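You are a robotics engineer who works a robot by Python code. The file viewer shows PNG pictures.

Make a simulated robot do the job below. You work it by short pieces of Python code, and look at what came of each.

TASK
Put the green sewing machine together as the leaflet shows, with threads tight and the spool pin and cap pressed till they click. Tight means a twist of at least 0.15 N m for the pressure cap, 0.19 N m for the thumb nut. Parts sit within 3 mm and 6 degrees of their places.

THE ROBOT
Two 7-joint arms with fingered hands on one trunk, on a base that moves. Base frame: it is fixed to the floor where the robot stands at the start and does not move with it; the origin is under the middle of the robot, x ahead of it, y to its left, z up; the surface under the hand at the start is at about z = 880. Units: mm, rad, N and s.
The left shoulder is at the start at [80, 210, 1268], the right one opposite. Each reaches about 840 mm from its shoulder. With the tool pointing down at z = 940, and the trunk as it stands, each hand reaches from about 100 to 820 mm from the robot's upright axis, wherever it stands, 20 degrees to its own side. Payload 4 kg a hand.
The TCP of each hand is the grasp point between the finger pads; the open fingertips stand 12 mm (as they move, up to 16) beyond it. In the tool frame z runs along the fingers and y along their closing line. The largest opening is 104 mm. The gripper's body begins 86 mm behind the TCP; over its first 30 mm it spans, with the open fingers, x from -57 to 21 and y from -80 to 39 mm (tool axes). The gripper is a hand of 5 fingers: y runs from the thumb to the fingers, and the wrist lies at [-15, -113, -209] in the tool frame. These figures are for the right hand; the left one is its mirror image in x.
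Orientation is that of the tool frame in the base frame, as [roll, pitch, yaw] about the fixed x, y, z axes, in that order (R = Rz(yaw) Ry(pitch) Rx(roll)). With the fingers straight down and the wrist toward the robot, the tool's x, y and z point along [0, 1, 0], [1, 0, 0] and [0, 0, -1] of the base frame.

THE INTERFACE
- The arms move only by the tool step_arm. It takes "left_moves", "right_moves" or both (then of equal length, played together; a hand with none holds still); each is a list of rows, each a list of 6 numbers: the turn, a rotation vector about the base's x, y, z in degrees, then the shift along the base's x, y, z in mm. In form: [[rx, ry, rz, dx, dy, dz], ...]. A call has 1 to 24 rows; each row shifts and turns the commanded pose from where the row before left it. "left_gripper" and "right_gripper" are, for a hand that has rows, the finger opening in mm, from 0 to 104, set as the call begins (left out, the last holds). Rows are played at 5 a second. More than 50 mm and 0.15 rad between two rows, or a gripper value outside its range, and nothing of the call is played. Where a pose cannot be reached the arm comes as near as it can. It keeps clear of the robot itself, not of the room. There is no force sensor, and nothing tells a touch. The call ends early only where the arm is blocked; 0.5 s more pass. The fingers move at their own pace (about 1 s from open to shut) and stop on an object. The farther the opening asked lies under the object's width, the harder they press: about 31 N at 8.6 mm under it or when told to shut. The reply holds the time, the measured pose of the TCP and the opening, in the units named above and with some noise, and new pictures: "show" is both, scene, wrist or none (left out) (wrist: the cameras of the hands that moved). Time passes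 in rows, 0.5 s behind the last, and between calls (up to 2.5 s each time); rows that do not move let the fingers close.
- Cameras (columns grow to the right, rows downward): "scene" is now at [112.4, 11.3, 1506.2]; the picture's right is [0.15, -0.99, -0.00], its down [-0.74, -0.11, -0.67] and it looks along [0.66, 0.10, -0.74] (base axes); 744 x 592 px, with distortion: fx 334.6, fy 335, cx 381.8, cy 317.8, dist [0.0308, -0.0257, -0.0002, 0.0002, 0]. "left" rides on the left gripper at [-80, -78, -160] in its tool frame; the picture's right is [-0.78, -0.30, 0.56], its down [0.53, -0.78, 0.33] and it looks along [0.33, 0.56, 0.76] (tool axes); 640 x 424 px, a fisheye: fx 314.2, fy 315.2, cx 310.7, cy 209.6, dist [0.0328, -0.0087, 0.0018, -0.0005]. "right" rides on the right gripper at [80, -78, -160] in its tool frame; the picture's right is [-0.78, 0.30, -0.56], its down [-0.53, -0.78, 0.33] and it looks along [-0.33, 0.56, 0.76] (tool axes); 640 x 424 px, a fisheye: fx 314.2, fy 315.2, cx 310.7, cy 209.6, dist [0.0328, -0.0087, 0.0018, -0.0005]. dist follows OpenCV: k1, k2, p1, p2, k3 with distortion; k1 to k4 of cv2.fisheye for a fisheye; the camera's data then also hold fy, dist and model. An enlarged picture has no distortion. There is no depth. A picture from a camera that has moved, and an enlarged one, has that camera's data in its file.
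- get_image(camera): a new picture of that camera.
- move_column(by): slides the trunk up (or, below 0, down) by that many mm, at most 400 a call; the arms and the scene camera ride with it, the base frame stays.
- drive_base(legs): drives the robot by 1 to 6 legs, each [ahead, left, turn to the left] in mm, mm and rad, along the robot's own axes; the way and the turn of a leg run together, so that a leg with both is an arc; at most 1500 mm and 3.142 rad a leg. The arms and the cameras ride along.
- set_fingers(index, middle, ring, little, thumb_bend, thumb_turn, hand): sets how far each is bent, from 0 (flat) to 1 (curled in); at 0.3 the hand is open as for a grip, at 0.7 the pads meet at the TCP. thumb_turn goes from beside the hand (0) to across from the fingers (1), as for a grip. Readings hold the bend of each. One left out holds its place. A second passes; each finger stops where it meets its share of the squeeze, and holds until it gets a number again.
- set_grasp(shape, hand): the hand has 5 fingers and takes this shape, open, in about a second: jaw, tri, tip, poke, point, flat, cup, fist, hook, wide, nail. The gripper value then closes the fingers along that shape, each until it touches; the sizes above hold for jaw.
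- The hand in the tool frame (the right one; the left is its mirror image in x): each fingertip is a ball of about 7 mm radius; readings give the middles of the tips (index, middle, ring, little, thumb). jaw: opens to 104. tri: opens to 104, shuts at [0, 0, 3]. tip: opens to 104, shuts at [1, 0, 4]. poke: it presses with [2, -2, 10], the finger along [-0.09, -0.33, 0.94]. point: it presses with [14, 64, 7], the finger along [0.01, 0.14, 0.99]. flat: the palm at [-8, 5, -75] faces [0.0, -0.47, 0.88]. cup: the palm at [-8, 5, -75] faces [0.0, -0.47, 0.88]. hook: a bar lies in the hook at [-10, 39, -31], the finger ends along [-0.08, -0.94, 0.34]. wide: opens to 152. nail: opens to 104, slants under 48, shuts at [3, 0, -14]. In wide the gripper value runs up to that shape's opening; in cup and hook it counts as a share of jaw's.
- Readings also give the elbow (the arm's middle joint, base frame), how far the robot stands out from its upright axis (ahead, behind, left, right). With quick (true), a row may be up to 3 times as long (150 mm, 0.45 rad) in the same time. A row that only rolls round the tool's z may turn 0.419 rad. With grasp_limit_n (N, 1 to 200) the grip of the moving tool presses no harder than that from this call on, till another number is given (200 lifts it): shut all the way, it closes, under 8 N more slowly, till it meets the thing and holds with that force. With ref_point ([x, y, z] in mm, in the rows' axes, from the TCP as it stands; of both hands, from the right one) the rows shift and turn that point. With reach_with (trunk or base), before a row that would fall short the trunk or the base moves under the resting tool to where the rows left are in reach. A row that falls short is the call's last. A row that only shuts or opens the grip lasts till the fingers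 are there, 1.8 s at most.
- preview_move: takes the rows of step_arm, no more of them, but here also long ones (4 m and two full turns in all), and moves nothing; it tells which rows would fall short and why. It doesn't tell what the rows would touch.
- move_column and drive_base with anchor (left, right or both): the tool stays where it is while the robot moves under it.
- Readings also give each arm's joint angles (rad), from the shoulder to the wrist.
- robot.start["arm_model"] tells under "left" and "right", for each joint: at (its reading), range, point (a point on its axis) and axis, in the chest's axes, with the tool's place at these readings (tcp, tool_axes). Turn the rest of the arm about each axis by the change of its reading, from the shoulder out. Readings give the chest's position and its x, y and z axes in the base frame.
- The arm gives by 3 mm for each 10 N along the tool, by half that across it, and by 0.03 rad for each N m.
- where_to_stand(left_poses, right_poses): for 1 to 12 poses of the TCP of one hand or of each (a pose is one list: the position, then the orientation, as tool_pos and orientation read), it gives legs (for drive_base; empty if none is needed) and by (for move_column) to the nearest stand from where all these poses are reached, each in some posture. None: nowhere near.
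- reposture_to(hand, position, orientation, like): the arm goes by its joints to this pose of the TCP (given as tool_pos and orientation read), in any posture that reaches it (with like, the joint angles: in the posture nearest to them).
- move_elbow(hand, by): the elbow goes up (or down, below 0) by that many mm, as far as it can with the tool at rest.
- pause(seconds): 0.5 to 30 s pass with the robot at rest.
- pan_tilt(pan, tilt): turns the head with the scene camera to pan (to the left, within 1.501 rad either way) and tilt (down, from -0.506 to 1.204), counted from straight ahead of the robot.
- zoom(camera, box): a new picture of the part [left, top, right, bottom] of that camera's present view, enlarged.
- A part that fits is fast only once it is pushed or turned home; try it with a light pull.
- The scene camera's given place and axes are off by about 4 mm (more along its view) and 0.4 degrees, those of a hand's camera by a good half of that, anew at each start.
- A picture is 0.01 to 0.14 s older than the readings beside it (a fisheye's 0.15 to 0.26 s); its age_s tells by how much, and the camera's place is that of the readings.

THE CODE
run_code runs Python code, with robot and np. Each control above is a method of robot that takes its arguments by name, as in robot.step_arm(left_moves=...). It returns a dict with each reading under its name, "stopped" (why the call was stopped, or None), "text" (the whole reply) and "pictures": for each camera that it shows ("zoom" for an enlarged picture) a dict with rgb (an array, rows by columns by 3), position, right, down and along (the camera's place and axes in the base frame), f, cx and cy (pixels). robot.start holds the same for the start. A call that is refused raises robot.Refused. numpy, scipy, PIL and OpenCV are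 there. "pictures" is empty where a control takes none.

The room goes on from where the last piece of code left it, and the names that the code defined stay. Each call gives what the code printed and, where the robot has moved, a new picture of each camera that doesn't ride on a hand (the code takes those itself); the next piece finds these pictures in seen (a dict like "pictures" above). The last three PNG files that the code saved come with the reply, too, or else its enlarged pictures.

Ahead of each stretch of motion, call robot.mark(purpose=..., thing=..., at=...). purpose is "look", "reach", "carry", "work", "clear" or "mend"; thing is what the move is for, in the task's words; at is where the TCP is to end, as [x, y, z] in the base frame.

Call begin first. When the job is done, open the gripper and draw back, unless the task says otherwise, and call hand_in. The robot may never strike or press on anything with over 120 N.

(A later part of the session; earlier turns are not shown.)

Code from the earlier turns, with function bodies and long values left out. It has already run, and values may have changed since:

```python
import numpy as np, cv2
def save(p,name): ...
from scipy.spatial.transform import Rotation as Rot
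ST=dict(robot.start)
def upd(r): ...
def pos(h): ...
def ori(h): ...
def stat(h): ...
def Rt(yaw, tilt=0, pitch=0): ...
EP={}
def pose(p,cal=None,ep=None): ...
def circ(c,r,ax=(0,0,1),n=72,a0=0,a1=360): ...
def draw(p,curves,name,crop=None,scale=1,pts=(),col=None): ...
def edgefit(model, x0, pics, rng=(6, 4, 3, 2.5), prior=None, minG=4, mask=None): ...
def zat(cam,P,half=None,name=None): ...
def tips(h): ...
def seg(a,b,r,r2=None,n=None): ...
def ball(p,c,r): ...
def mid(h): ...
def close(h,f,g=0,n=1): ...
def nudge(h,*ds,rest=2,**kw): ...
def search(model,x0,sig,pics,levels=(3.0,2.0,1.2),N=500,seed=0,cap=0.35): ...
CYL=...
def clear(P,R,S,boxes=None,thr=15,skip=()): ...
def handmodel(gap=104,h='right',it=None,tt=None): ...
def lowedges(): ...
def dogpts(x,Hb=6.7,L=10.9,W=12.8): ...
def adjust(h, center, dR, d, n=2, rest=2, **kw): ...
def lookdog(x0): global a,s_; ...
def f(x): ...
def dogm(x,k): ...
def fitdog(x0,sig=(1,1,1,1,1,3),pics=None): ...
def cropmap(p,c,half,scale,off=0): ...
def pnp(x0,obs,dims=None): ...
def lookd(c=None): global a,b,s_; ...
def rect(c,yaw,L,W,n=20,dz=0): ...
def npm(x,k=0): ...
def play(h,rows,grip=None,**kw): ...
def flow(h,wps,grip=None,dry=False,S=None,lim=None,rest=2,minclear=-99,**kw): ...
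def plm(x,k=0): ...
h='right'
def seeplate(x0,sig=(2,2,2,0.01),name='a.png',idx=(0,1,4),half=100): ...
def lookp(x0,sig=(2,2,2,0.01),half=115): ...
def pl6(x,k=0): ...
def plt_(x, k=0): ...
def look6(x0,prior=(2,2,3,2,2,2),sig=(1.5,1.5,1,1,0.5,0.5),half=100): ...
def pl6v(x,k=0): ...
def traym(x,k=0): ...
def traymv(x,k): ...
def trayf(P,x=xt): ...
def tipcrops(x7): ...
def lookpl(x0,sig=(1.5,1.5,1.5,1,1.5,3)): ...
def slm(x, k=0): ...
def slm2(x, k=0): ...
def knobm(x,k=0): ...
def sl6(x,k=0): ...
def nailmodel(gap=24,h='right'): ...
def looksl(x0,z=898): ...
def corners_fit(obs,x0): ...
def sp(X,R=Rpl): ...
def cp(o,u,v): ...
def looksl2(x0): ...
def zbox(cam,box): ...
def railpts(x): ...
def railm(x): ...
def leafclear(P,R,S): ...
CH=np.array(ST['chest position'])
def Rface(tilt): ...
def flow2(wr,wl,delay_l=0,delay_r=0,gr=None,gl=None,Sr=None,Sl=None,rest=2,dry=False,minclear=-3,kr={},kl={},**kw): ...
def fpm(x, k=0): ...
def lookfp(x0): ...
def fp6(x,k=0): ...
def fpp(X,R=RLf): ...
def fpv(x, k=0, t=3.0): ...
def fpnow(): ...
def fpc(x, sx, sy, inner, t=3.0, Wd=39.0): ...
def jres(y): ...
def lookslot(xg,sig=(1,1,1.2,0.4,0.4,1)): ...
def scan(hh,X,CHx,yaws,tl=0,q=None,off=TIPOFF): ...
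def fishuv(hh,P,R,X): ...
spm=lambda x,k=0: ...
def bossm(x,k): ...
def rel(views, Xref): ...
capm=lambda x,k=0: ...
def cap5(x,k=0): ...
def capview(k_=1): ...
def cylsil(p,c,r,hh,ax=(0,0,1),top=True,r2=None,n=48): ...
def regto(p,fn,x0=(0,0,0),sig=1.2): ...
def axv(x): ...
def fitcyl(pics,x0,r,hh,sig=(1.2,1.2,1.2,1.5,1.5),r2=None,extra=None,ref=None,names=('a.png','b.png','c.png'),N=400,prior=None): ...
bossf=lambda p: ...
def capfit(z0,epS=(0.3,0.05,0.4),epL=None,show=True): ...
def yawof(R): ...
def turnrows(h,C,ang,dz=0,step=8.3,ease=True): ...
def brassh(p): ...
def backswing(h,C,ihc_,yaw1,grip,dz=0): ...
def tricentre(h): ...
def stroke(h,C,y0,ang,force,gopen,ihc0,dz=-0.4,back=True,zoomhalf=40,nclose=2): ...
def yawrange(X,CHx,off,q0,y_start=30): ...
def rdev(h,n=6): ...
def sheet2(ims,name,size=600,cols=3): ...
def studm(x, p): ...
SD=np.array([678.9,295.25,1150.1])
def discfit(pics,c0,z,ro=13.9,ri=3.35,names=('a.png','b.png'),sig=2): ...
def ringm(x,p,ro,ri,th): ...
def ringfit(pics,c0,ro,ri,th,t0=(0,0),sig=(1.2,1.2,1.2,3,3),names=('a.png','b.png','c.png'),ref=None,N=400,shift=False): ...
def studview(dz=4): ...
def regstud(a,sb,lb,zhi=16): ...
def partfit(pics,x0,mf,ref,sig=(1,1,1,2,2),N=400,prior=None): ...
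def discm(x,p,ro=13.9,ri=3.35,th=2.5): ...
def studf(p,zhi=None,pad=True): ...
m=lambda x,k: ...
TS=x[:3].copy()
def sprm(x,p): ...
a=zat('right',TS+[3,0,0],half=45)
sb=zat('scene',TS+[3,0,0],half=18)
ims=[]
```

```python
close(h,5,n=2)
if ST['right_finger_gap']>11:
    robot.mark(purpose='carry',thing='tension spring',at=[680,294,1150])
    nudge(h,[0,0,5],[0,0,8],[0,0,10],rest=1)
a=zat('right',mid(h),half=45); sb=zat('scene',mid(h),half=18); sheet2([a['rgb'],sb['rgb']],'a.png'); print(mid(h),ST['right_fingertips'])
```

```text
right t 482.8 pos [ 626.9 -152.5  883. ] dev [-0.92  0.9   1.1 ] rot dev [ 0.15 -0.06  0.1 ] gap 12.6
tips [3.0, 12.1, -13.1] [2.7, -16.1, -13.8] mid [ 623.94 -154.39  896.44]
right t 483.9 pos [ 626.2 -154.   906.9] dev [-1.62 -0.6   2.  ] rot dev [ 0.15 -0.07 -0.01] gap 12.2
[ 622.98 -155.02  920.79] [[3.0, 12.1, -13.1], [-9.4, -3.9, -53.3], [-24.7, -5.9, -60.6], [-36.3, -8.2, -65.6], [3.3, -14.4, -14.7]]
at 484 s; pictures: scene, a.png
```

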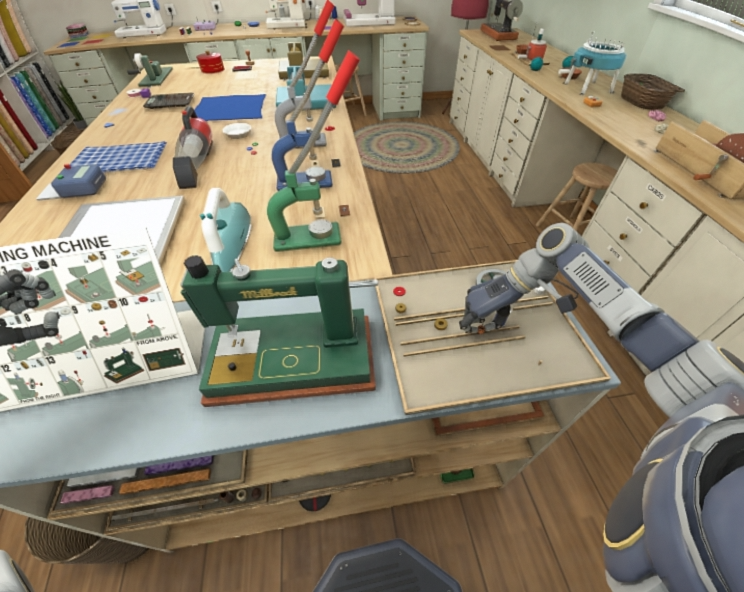

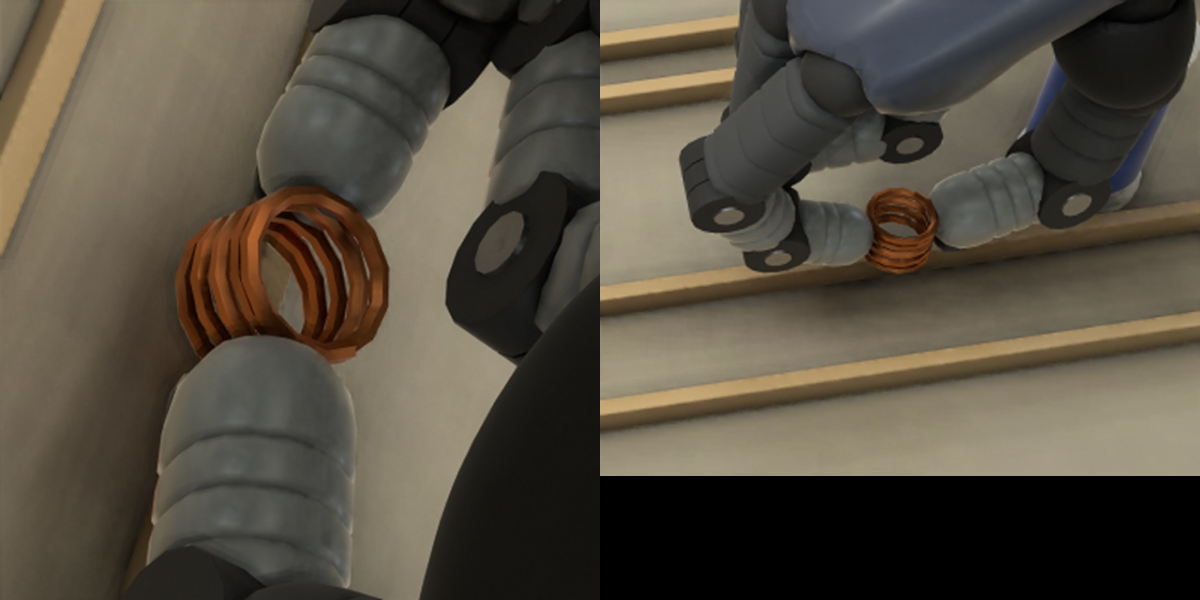

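```python
CYL.pop('tspring',None)
R=Rt(40,0); P=np.array([680.0,293.5,1153.5])-R@np.array([2.5,-1.2,-7.5])
flow(h,[([625,-120,1040],Rt(80,0)),([650,100,1188],Rt(55,0)),(P+[-3,-25,25],Rt(42,0)),(P,R)],S=nailmodel(14),v=42,v1=4)
a,sb,lb=studview(8); sheet2([a['rgb'],sb['rgb'],lb['rgb']],'a.png',size=640)
```

```text
rows 18 near {} | every row is in reach
right t 488.6 pos [ 681.6  293.5 1148.1] dev [-0.93  1.14  2.1 ] rot dev [-0.18  0.04  0.06] gap 10.4
elbow [486.6, -65.8, 1302.9] [0.01, 1.709, -1.431, 1.114, 1.365, -1.164, 0.447]
at 489 s; pictures: scene, a.png
```

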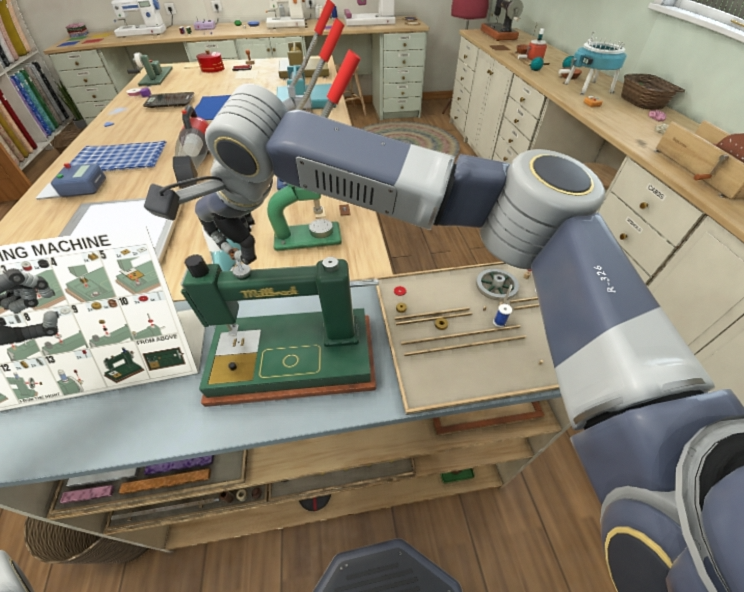

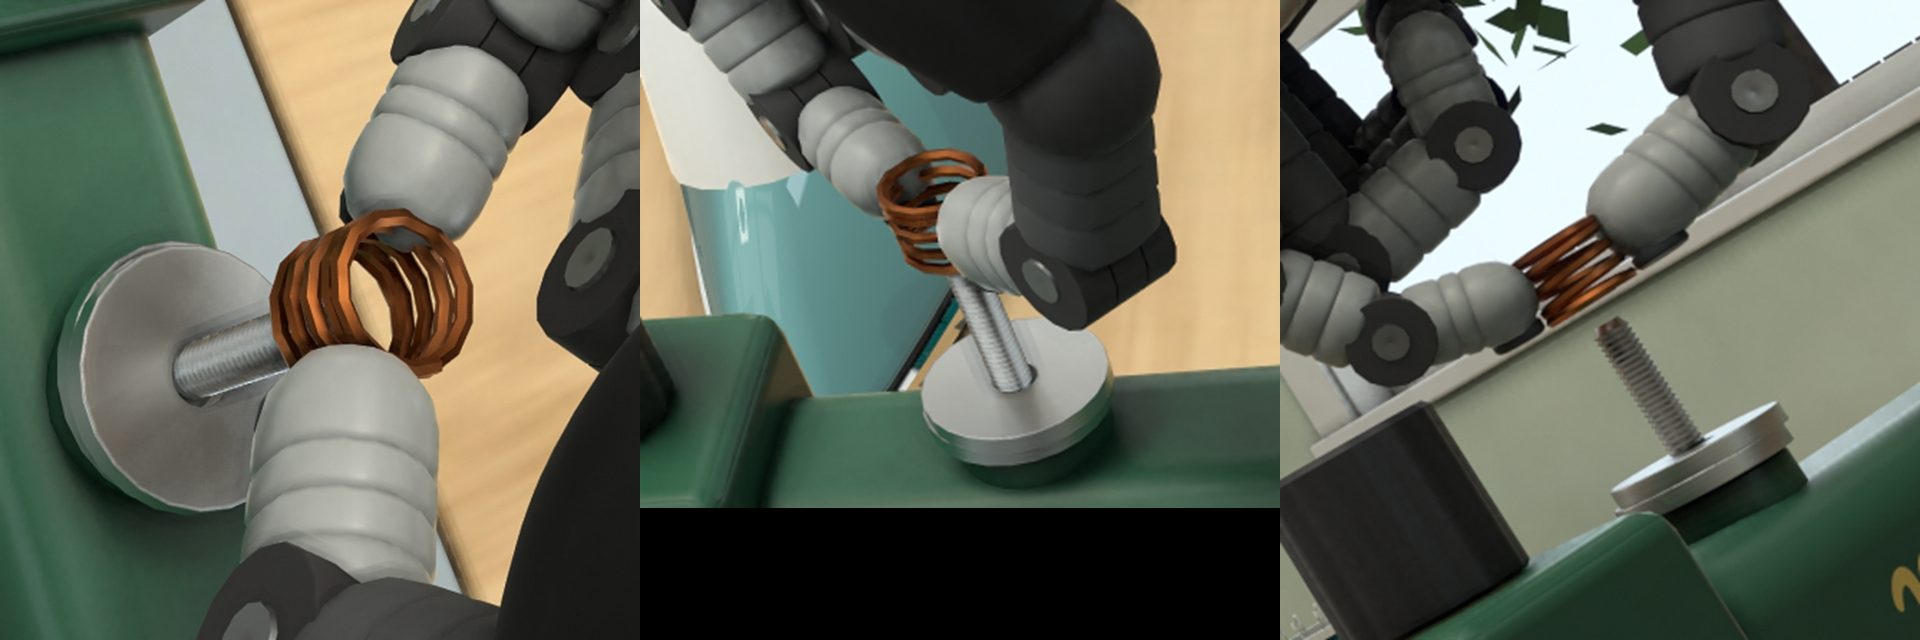

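```python
nudge(h,[0,-0.6,-4],[0,0,-7],[0,0,-8],[0,0,-5],[0,0,-3],rest=2)
a,sb,lb=studview(-10); sheet2([a['rgb'],sb['rgb'],lb['rgb']],'a.png',size=640)
NT=np.array([741.9,-4.1,899.0]); z=zat('scene',NT-[0,0,4],half=14); draw(z,cylsil(z,NT,12.5,9.4),'b.png')
```

```text
right t 490.1 pos [ 681.6  293.1 1120.5] dev [-0.93  1.34  1.5 ] rot dev [-0.02  0.03  0.06] gap 10.5
at 490 s; pictures: scene, a.png, b.png
```

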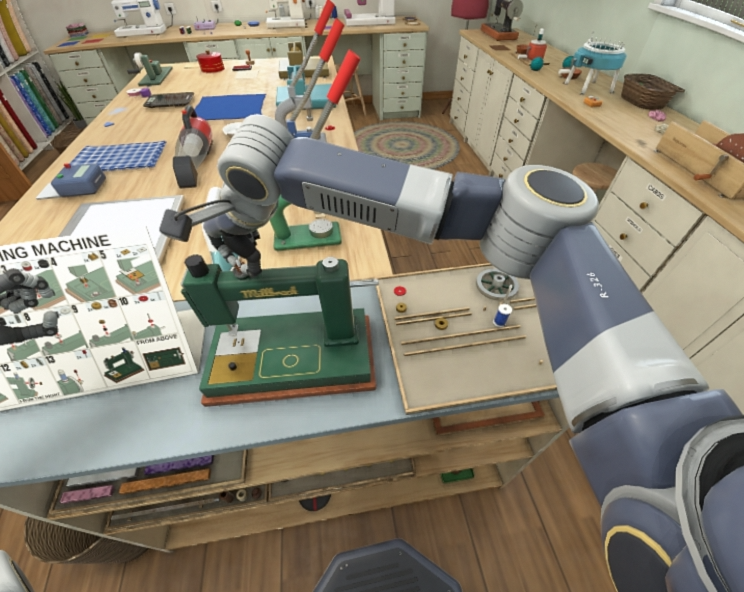

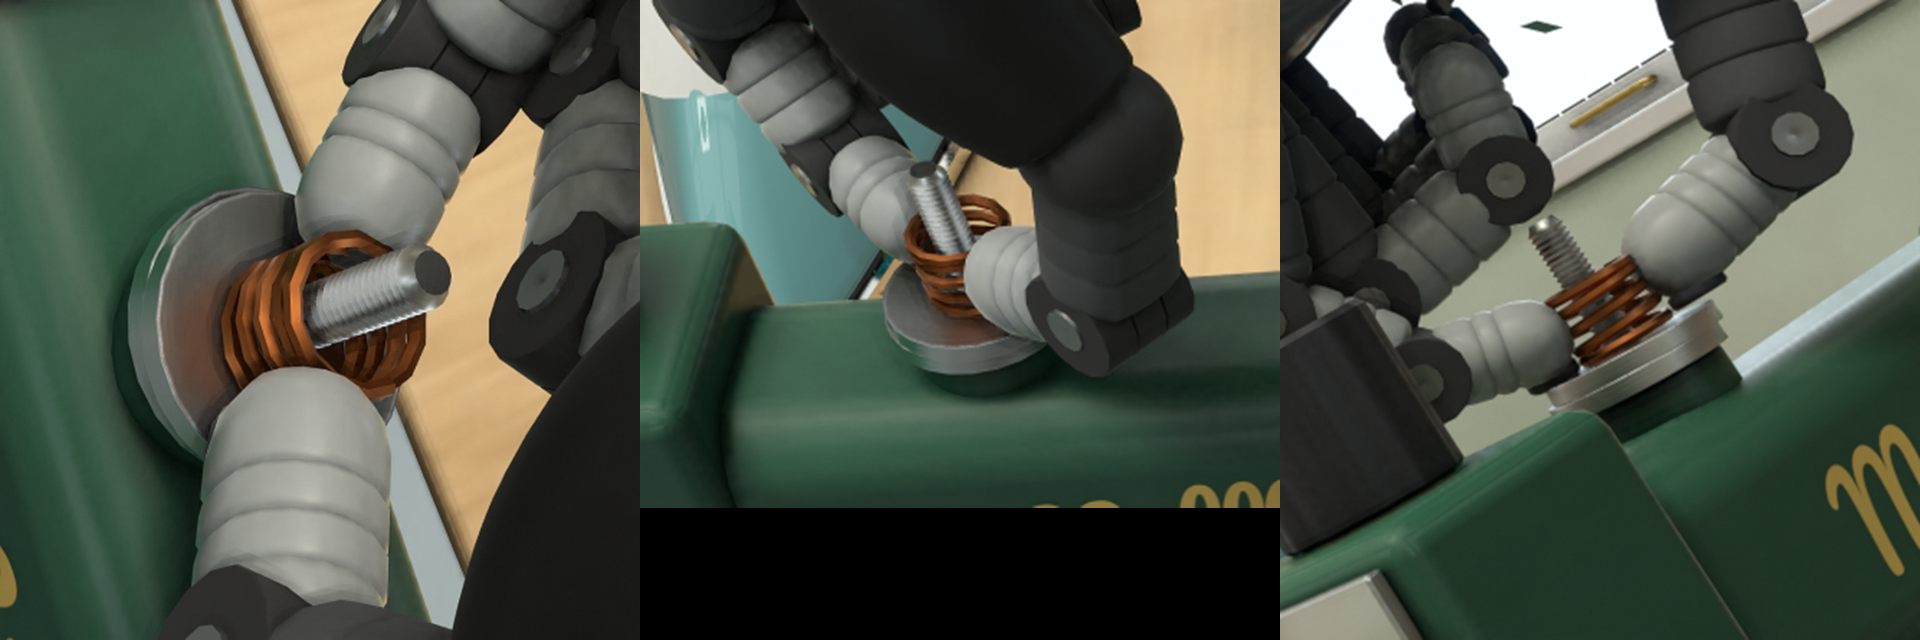

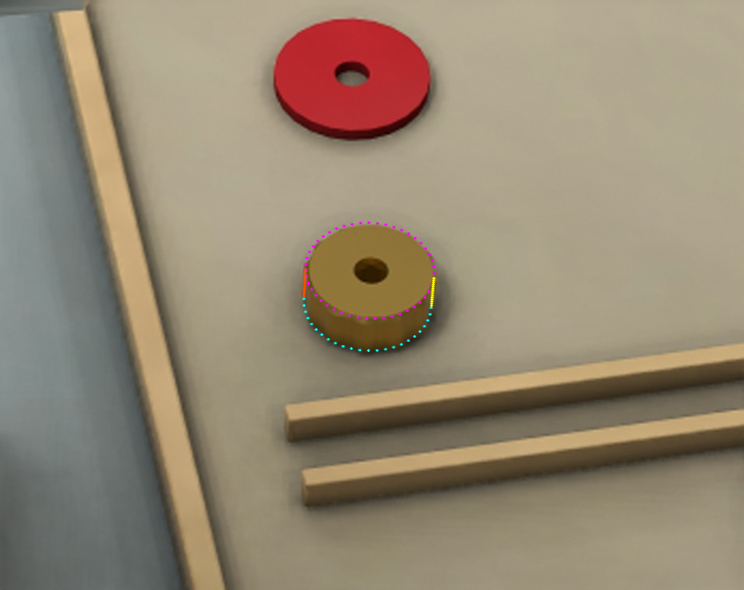

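```python
m=lambda x,k:[circ([x[0],x[1],x[2]],x[3],n=60),circ([x[0],x[1],x[2]],x[4],n=24),cylsil(z,[x[0],x[1],x[2]],x[5],x[2]-889.6)[1]]
x=search(m,[*NT,12,3.2,12.6],[0.7,0.7,0.7,0.3,0.2,0.3],[z],N=300); x=edgefit(m,x,[z],rng=(2,1.5)); draw(z,m(x,0),'b.png'); NT=x[:3].copy(); print(x)
def trimodel(gap):
    S=handmodel(gap,'right',it=[8.6,gap/2+6.5,4.3],tt=[0,-gap/2-7.5,3.2])
    keep=~((S[:,0]>-13)&(S[:,0]<-7)&(S[:,2]>-76)&(S[:,1]>-5)&(S[:,1]<33)&(S[:,3]<10.01))
    it=np.array([-8.6,gap/2+6.5,3.7]); pip=np.array([-10,31+19*gap/104,-37]); dip=it+(pip-it)*0.45+[0,2,0]
    return np.vstack([S[keep],seg([-11,32,-73],pip,10),seg(pip,dip,10,9),seg(dip,it,9,7)])
for yw in (40,55,70,85,100):
    R=Rt(yw,0); P=np.r_[NT[:2],889.6+7]-R@np.array([-0.4,-1,4.0]); print(yw,clear(P,R,trimodel(38),thr=8,skip=('nut',)))
print(scan('right',np.r_[NT[:2],896.6],CH,[40,55,70,85,100],off=np.array([0,-1,4.]),q=np.array([0.415,1.229,-1.262,0.483,1.611,-0.92,-0.841])))
for yw in (105,90,60,0,-55):
    R=Rt(yw,0); P=np.r_[SD[:2],1141]-R@np.array([-0.4,-1,4.0]); print(yw,clear(P,R,trimodel(38),thr=12,skip=('stud',)),leafclear(P,R,trimodel(38)))
robot.mark(purpose='clear',thing='tension spring',at=[682,280,1185])
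play(h,[[0,0,0,0,0,0],[0,0,0,0.6,-0.8,6],[0,0,0,0,0,16],[0,0,0,0,-4,22],[0,0,0,0,-8,16]],grip=24,grasp_limit_n=200)
upd(robot.set_grasp(shape='tri',hand='right')); stat(h)
lb=zat('left',SD-[0,0,15],half=22); sb=zat('scene',SD-[0,0,15],half=16); sheet2([sb['rgb'],lb['rgb']],'a.png')
```

```text
search [741.31  -4.22 899.7   12.08   3.4   13.28] 99.3
fit [740.99  -4.12 899.92  12.05   3.35  12.93] med res 0.14 n 105
[740.99  -4.12 899.92  12.05   3.35  12.93]
40 {'d1': (-0.5, [0, -26, 3])}
55 {'d1': (4.4, [0, -26, 3]), 'rimL': (7.6, [8, 28, -1])}
70 {'rimL': (6.4, [8, 28, -1])}
85 {'rimL': (7.1, [8, 28, -1])}
100 {'d1': (4.7, [8, 25, 4]), 'rimL': (6.9, [-8, 28, -2])}
40:ok1.00/3 55:ok0.84/3 70:ok0.63/3 85:ok0.34/3 100:X0.01/3
105 {'pcap': (9.7, [-9, 33, -14])} (156.6, [-44, 19, -50])
90 {'pcap': (10.0, [-9, 33, -14])} (158.5, [-9, 33, -14])
60 {'pcap': (10.3, [7, 33, -13])} (157.0, [-9, 33, -14])
0 {} (166.4, [8, 25, 4])
-55 {} (176.6, [0, -26, 3])
right t 493.3 pos [ 681.3  279.3 1178.2] dev [-1.83  0.34 -0.8 ] rot dev [-0.18  0.04  0.06] gap 92.5
at 493 s; pictures: scene, b.png, a.png
```

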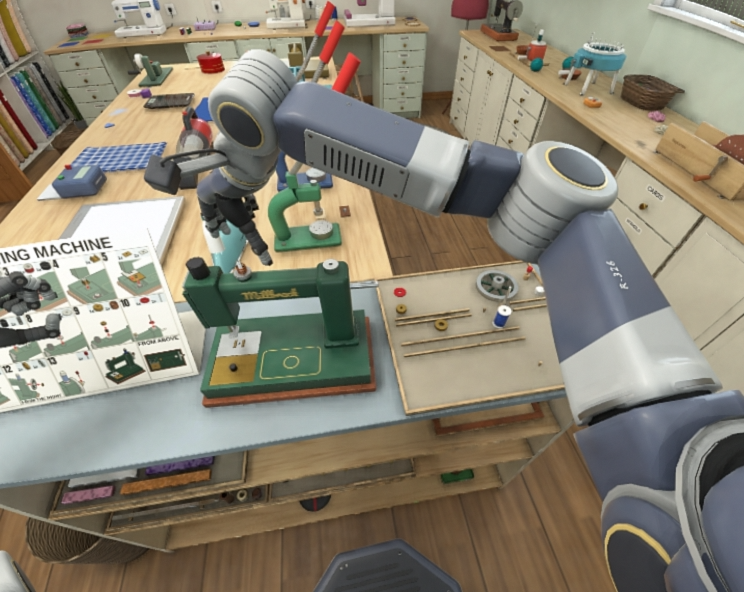

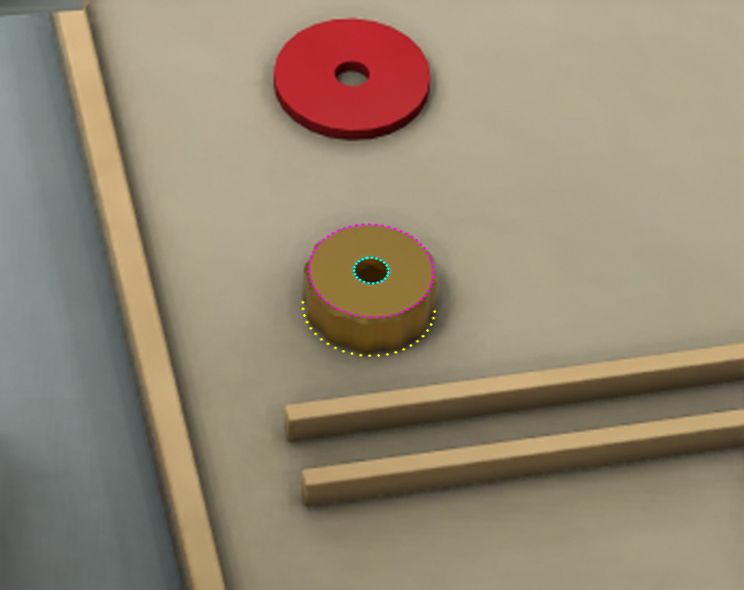

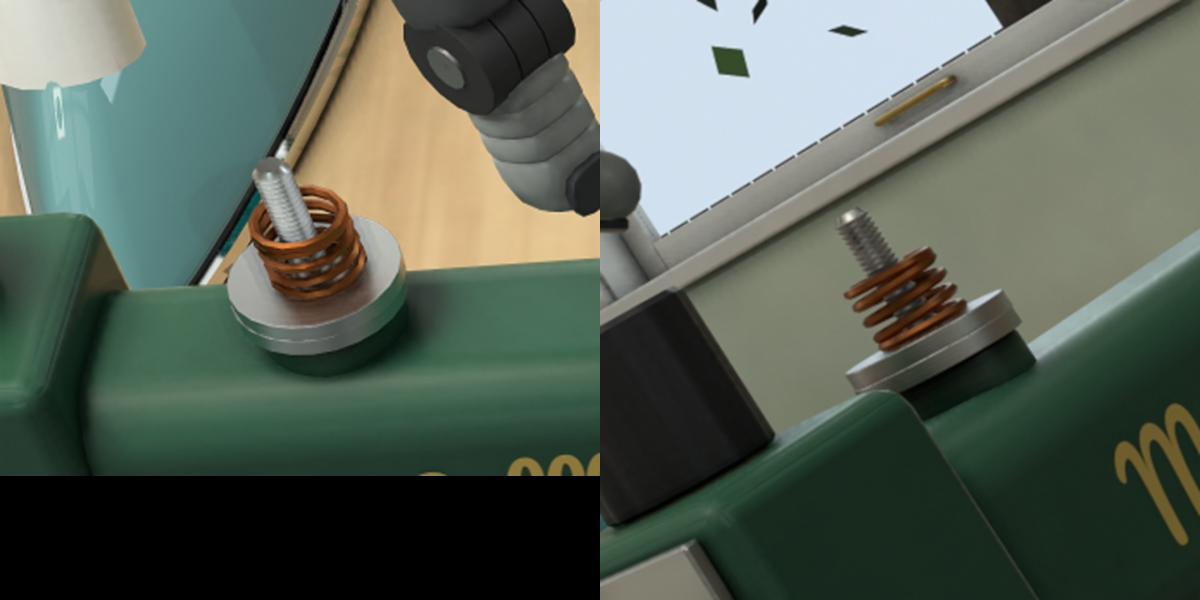

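```python
R=Rt(70,0); P=np.r_[NT[:2],889.6+7]-R@np.array([-0.4,-1,4.0])
robot.mark(purpose='reach',thing='thumb nut',at=[float(v) for v in P])
flow(h,[([705,110,1185],Rt(52,0)),([738,10,1060],Rt(66,0)),(P+[0,0,60],R),(P+[0,0,14],R)],grip=38,S=trimodel(38),v1=4)
def nutm(x,p,ax=(0,0,1)): c=np.array(x[:3]); return [circ(c,12.05,ax,n=60),circ(c,3.35,ax,n=24),cylsil(p,c,12.9,10.3,ax)[1]]
def nutlook():
    a=zat('right',NT,half=52); sb=zat('scene',NT+[0,0,3],half=20); ims=[]; o=[]
    for p_ in (a,sb):
        m=lambda x,k:nutm([x[0],x[1],NT[2]],p_); x=search(m,NT[:2],[1.8,1.8],[p_],N=200); x=edgefit(m,x,[p_],rng=(3,2)); o.append(x)
        ims.append(draw(p_,m(x,0)+[ball(p_,t_,7) for t_ in tips(h)[[0,1,4]]],None))
    sheet2(ims,'a.png',size=700); c=pos(h)+ori(h)@np.array([-0.4,-1,4.0]); print('grip centre',c,'nut',o,ST['right_fingertips']); return o,c
o,c=nutlook()
```

```text
rows 14 near {} | every row is in reach
right t 496.7 pos [739.8  -3.8 915.8] dev [-1.16 -0.76  1.2 ] rot dev [ 0.01 -0.07  0.03] gap 38.4
elbow [421.8, -193.3, 1146.5] [0.504, 1.175, -1.271, 0.745, 1.681, -1.164, -1.175]
search [740.84  -2.99] 80.7
fit [740.87  -2.99] med res 0.44 n 91
search [740.94  -4.08] 84.6
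fit [740.87  -4.16] med res 0.18 n 100
grip centre [739.84  -4.88 911.8 ] nut [array([740.87,  -2.99]), array([740.87,  -4.16])] [[8.5, 25.9, 4.1], [-9.9, 25.7, 4.7], [-25.7, -7.1, -55.1], [-37.2, -8.1, -62.0], [0.4, -26.4, 3.3]]
at 497 s; pictures: scene, a.png
```

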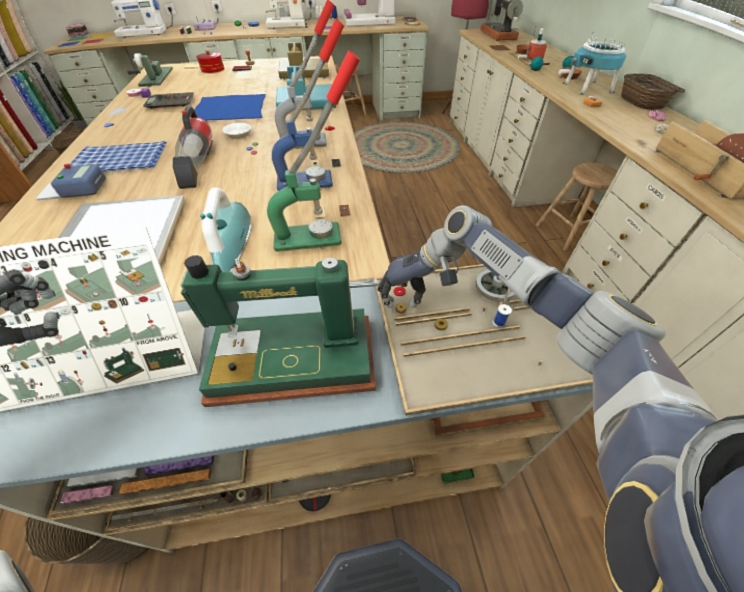

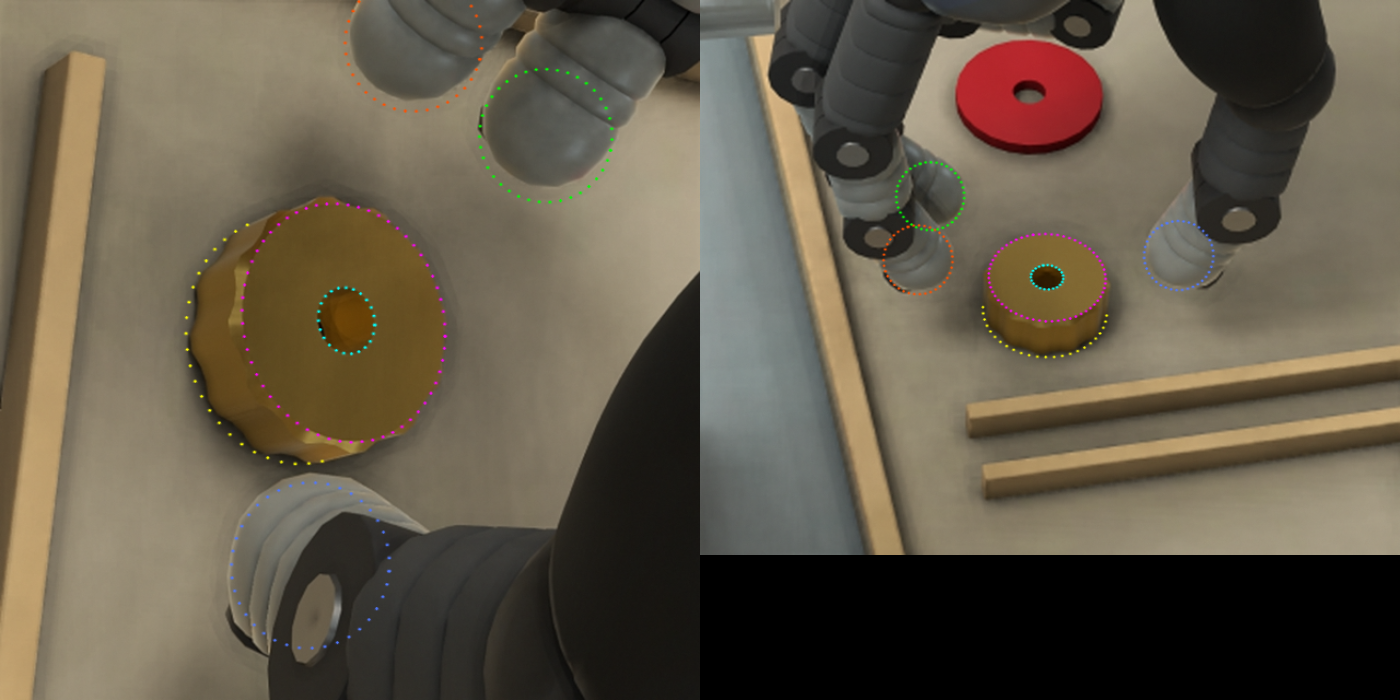

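```python
nudge(h,[0.8,0.5,-7],[0,0,-5],[0,0,-3],rest=2)
o,c=nutlook()
```

```text
right t 498.4 pos [741.7  -1.6 899.2] dev [-0.06  0.94 -0.4 ] rot dev [ 0.01 -0.07 -0.09] gap 38.7
search [741.42  -3.03] 85.3
fit [741.44  -3.01] med res 0.83 n 100
search [740.85  -4.16] 86.2
fit [740.78  -4.12] med res 0.26 n 101
grip centre [741.74  -2.68 895.2 ] nut [array([741.44,  -3.01]), array([740.78,  -4.12])] [[8.5, 25.9, 4.1], [-9.9, 25.7, 4.7], [-25.7, -7.1, -55.1], [-37.2, -8.1, -62.0], [0.4, -26.4, 3.3]]
at 498 s; pictures: scene, a.png
```

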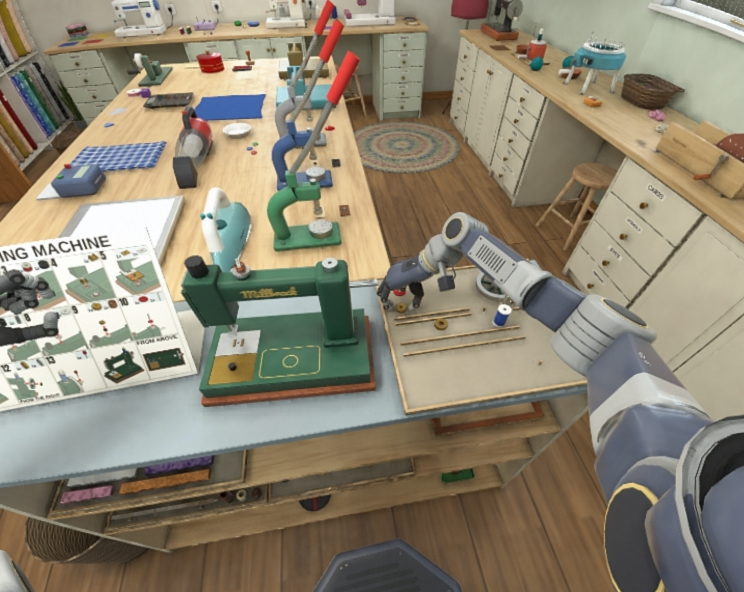

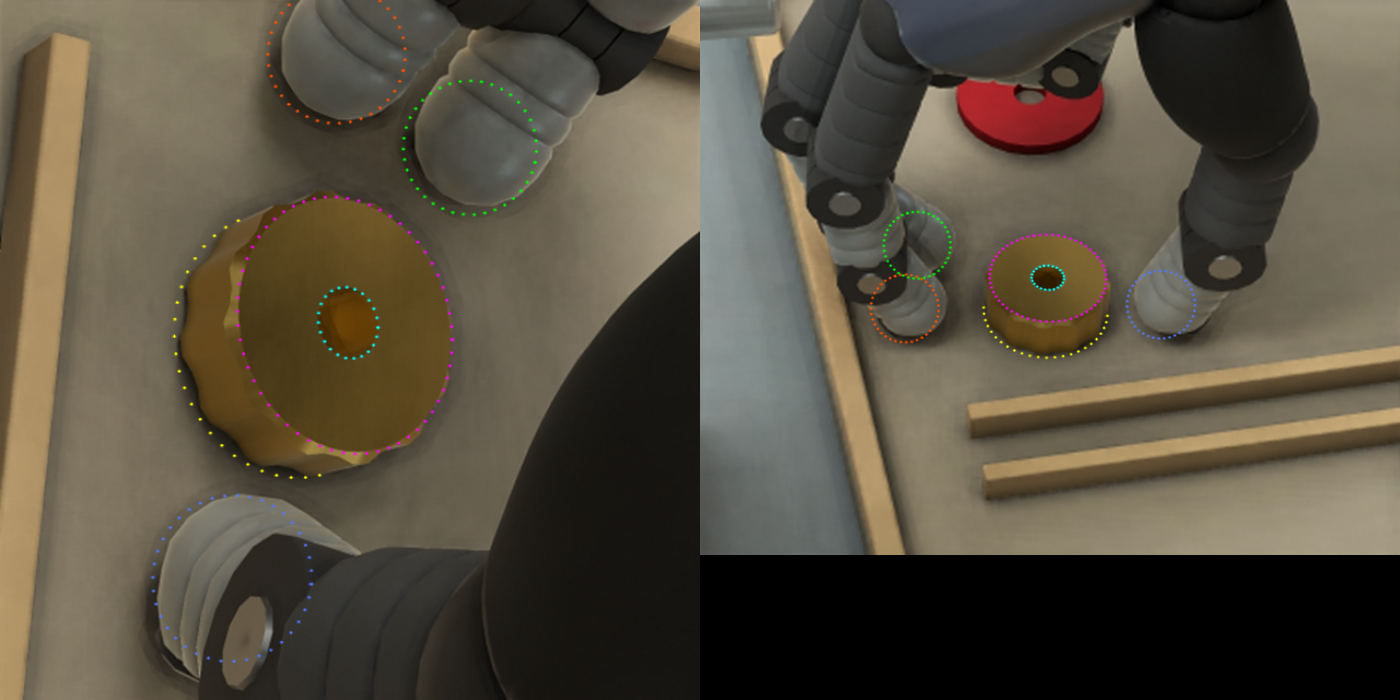

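```python
close(h,8,n=3); print(ST['right_fingertips'],tricentre(h))
robot.mark(purpose='carry',thing='thumb nut',at=[680,294,1160])
nudge(h,[0,0,5],[0,0,8],[0,0,10],rest=1); print(ST['right_fingertips'],tricentre(h))
c=pos(h)+ori(h)@np.array([-0.4,-1,1.0])
a=zat('right',c,half=48); sb=zat('scene',c,half=18)
def nutm5(x,p): return nutm(x,p,axv(x[3:5]))
xn=partfit([a,sb],np.r_[c,0,0],nutm5,lambda p:[],sig=(1.3,1.3,1.3,4,4),N=600); ihn=ori(h).T@(xn[:3]-pos(h)); print(ihn,ori(h).T@axv(xn[3:5]))
```

```text
right t 499.5 pos [742.4  -1.5 900.7] dev [0.64 1.04 1.1 ] rot dev [ 0.12 -0.1  -0.09] gap 16.7
tips [9.6, 13.9, 4.6] [0.1, -21.2, 3.3] mid [736.6   -3.25 896.74]
[[9.6, 13.9, 4.6], [-9.0, 15.2, 5.2], [-25.7, -7.1, -55.1], [-37.2, -8.1, -62.0], [0.1, -21.2, 3.3]] (array([-0.86, -2.1 ]), np.float64(19.120825366142828))
right t 500.6 pos [741.6  -2.4 922.2] dev [-0.16  0.14 -0.4 ] rot dev [-0.05 -0.04 -0.09] gap 18.4
[[9.0, 14.0, 3.6], [-8.0, 14.9, 3.3], [-25.4, -7.4, -63.7], [-35.2, -7.3, -67.8], [-0.9, -18.9, 2.0]] (array([-0.33, -1.13]), np.float64(17.77579414276606))
search [740.27  -3.82 923.35  -1.48  -1.38] 96.2
fit [740.58  -3.82 922.83  -1.98  -2.21] med res 0.59 n 117
[ 0.47 -1.69 -0.63] [ 0.02 -0.05 -1.  ]
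at 501 s; pictures: scene, a.png
```

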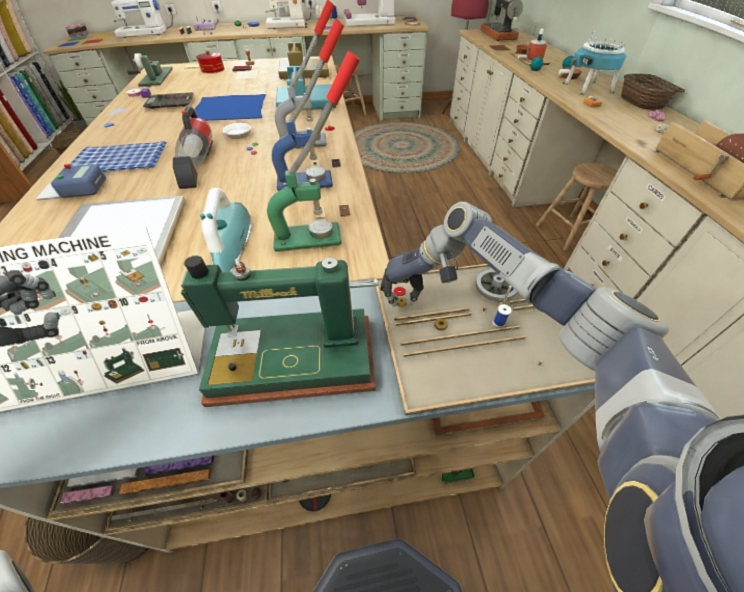

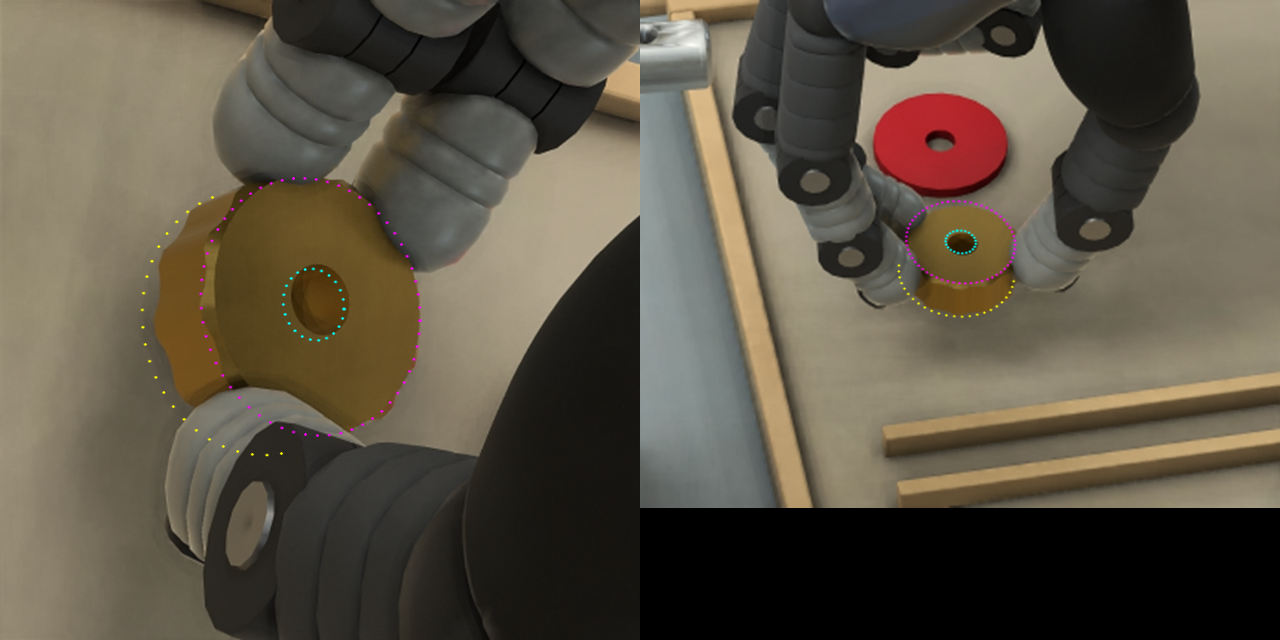

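```python
CYL.pop('nut',None)
ihn=np.array([-0.2,-1.3,-0.2])
R=Rt(92,0); P=np.array([679.3,294.3,1164.0])-R@ihn
flow(h,[([738,10,1070],Rt(72,0)),([705,110,1200],Rt(80,0)),(P+[3,-25,22],Rt(90,0)),(P,R)],S=trimodel(20),v=42,v1=4)
a,sb,lb=studview(10); save(a,'a.png'); save(sb,'b.png'); save(lb,'c.png'); print(tricentre(h))
```

```text
rows 16 near {} | every row is in reach
right t 505.1 pos [ 677.9  296.5 1163.3] dev [-1.15  0.91 -0.5 ] rot dev [ 0.31  0.18 -0.19] gap 18.7
elbow [489.1, -21.2, 1285.7] [-0.138, 1.658, -1.187, 0.602, 1.796, -1.428, -0.852]
(array([ 0.79, -1.47]), np.float64(17.51273645681904))
at 505 s; pictures: scene, a.png, b.png, c.png
```

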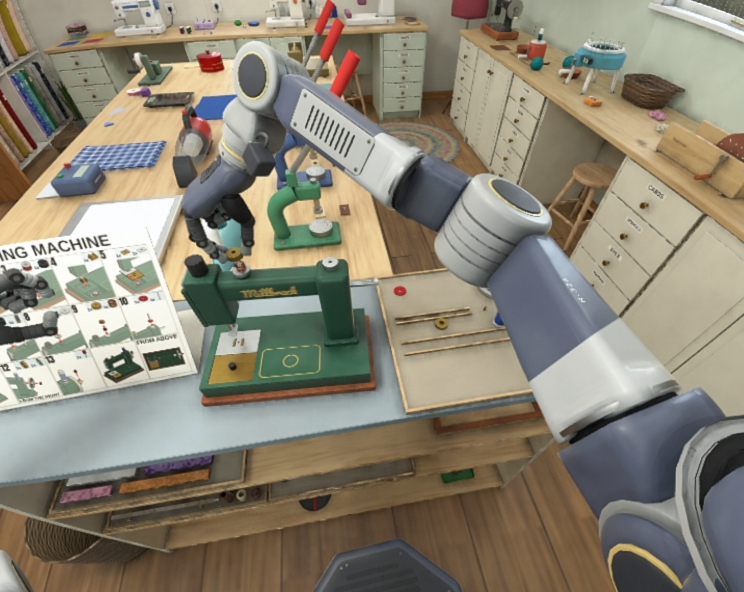

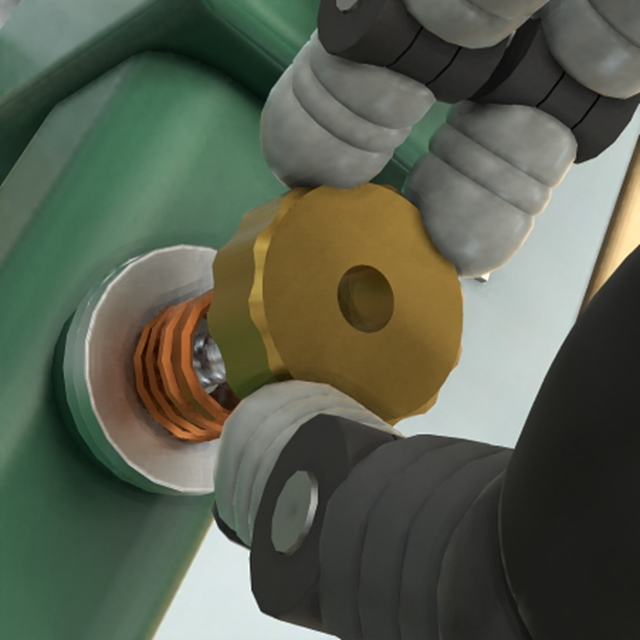

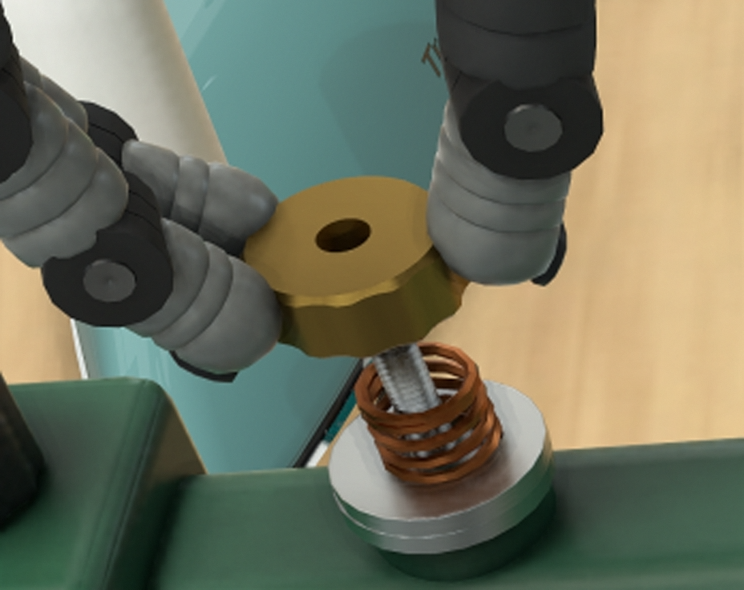

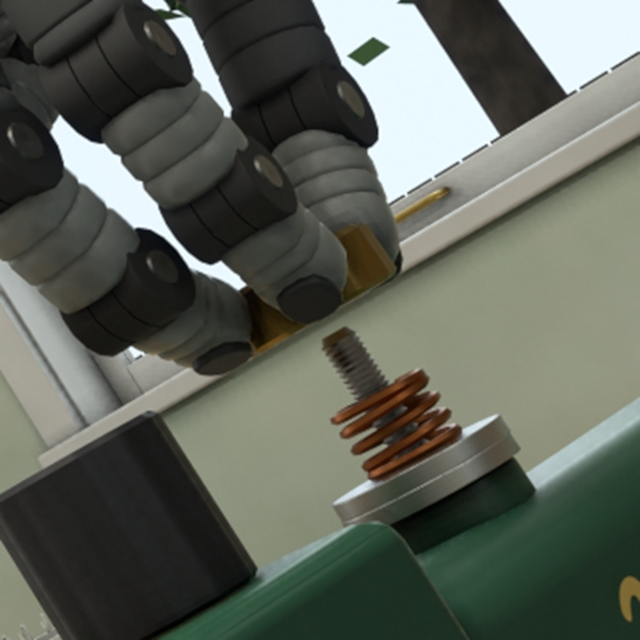

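```python
def stackf(p,cam,e=(0,0)):
    c=SD; s=cylsil(p,c-[0,0,1.2],2.68,23.4)[2:]; t=pose(p)[0]; d=c+[e[0],e[1],-24.4]
    if cam=='left':
        return [np.linspace(q[0],q[0]+(q[-1]-q[0])*0.42,24) for q in s]+[cylsil(p,c-[0,0,0.1],1.7,1)[0][6:-6],cylsil(p,d,13.9,2.5,top=False)[0],cylsil(p,d,13.9,2.5,top=False)[1]]
    if cam=='scene':
        return [np.linspace(q[0]+(q[-1]-q[0])*0.25,q[0]+(q[-1]-q[0])*0.52,20) for q in s]+[circ(d,13.9,n=60),cylsil(p,d,13.9,2.5)[1]]
    return [circ(d,13.9,n=60),cylsil(p,d,13.9,2.5)[1]]
cams=('right','scene','left')
def nutm5(x,p):
    ax=axv(x[3:5]); c=np.array(x[:3])
    if pose(p)[0][2]-c[2]>60: return [circ(c,11.8,ax,n=60),circ(c,3.3,ax,n=40),cylsil(p,c,12.6,9.9,ax)[1]]
    s=cylsil(p,c,12.7,9.9,ax,top=False); return [s[1],np.linspace(s[2][3],s[2][-1],10),np.linspace(s[3][3],s[3][-1],10)]
def jointfit(pics,x0,mf,rf,sig,ep0=None,eps=(1.2,0.5,1.0),N=700,e0=(0,0),esig=0.3):
    B=[]
    for k,p_ in enumerate(pics):
        EP[p_['ep']]=np.zeros(6) if ep0 is None else np.r_[ep0[k],0,0,0]
        v=np.array(x0[:3])-pose(p_)[0]; v/=np.linalg.norm(v); e1=np.cross(v,[0,0,1.]); e1/=np.linalg.norm(e1); B.append((e1,np.cross(v,e1)))
    n=len(pics); sh=lambda y,k: y[2*k]*B[k][0]+y[2*k+1]*B[k][1]
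    y=np.zeros(2*n)
    for k,p_ in enumerate(pics):
        y[2*k:2*k+2]=search(lambda u,_:[c-(u[0]*B[k][0]+u[1]*B[k][1]) for c in rf(p_,k,e0)],[0,0],[eps[k]]*2,[p_],N=150)
    r=edgefit(lambda u,k:[c-sh(u,k) for c in rf(pics[k],k,u[-2:])],np.r_[y,e0],pics,rng=(2,1.5),prior=np.r_[[3]*(2*n),esig*3,esig*3])
    for k,p_ in enumerate(pics): EP[p_['ep']]=EP[p_['ep']]+np.r_[sh(r,k),0,0,0]
    m=lambda x,k:mf(x,pics[k]); x=search(m,x0,sig,pics,N=N); x=edgefit(m,x,pics,rng=(2.5,2))
    sheet2([draw(p_,m(x,k)+rf(p_,k,r[-2:]),None) for k,p_ in enumerate(pics)],'a.png',size=640); return x,r[-2:]
rf=lambda p,k,e:stackf(p,cams[k],e)
xn,ecc=jointfit([a,sb,lb],np.r_[SD+[0,0,13],0,0],nutm5,rf,(1.2,1.2,1.2,3,3),ep0=[(0,0,0),(0,0,0),(1.8,1.1,0.2)])
print('top',xn[:3]-SD,'bottom',xn[:3]-axv(xn[3:5])*9.9-SD,'tilt',xn[3:],'ecc',ecc)
```

```text
search [-2.    1.35] 50.0
search [0.06 0.54] 90.5
search [0.73 1.06] 86.9
fit [-2.04  1.07  0.02  0.53  0.71  1.06  0.06  0.05] med res 0.32 n 254
search [ 677.26  294.89 1163.1    -0.33    2.1 ] 183.5
fit [ 677.27  294.96 1163.1    -0.41    1.63] med res 0.56 n 216
top [-1.63 -0.29 13.  ] bottom [-1.56 -0.57  3.1 ] tilt [-0.41  1.63] ecc [0.06 0.05]
at 505 s; pictures: a.png
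```

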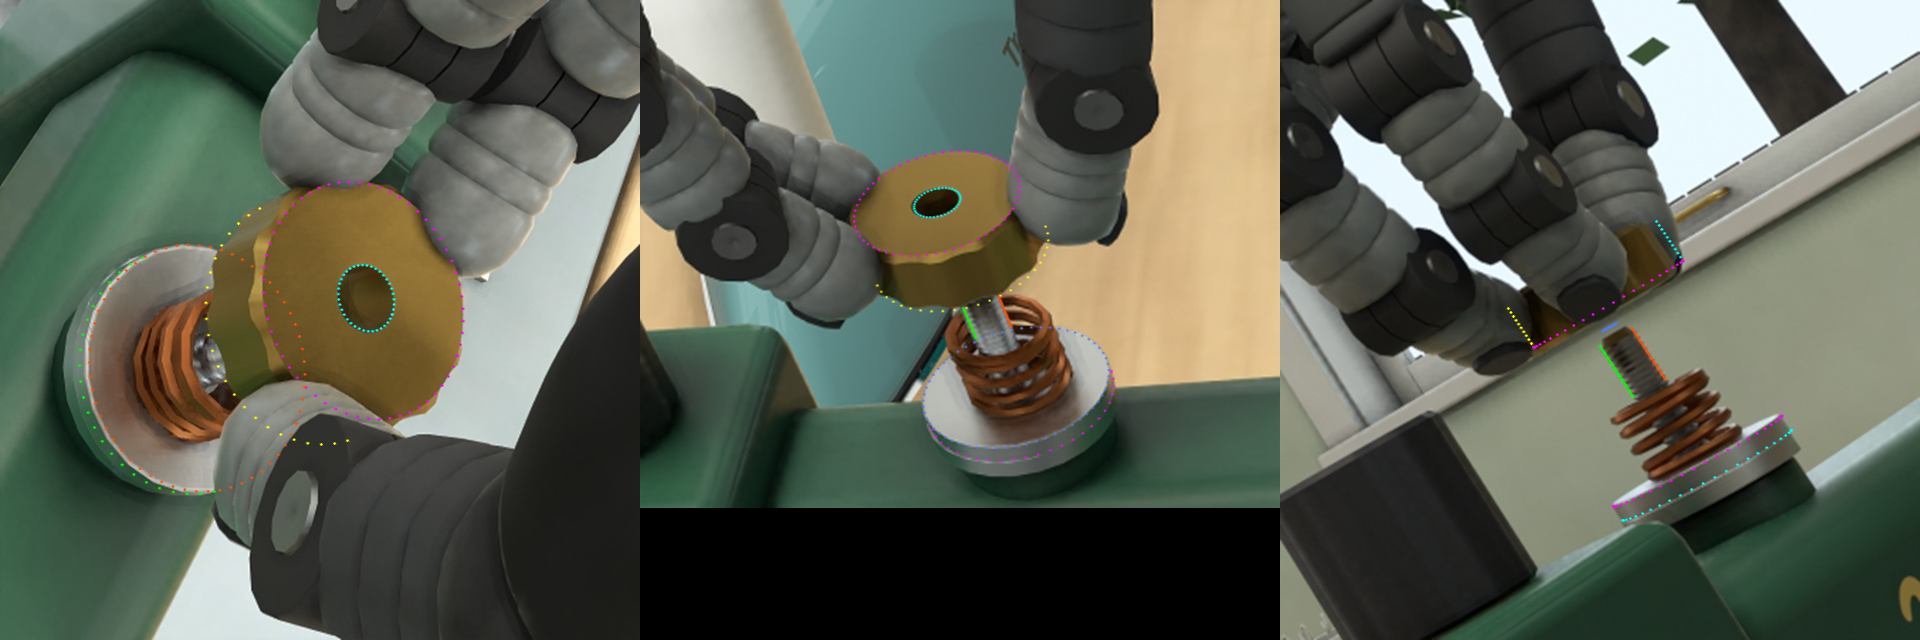

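```python
adjust(h,SD+[-0.9,-0.5,2.5],Rot.from_rotvec(np.radians([1.0,0.2,0])).as_matrix(),[0.8,0.4,-1.8],n=2,rest=2)
a,sb,lb=studview(8)
xn,ecc=jointfit([a,sb,lb],np.r_[SD+[0,0,10.5],0,0],nutm5,rf,(1.0,1.0,1.0,2,2),ep0=[(0,0,0),(0,0,0),(1.8,1.1,0.2)])
print('top',xn[:3]-SD,'bottom',xn[:3]-axv(xn[3:5])*9.9-SD,'tilt',xn[3:],'ecc',ecc); save(lb,'c.png')
```

```text
right t 505.9 pos [ 680.3  296.6 1162.6] dev [0.41 0.79 0.57] rot dev [ 0.01 -0.11 -0.13] gap 18.7
search [0.18 2.51] 47.4
search [0.17 0.35] 82.3
search [0.86 0.99] 84.5
fit [0.27 2.47 0.06 0.46 0.83 0.97 0.13 0.07] med res 0.38 n 247
search [ 677.98  294.76 1161.46   -2.44    1.17] 163.5
fit [ 678.03  294.73 1161.28   -2.2    -0.2 ] med res 0.69 n 176
top [-0.87 -0.52 11.18] bottom [-0.49 -0.49  1.29] tilt [-2.2 -0.2] ecc [0.13 0.07]
at 506 s; pictures: scene, a.png, c.png
```

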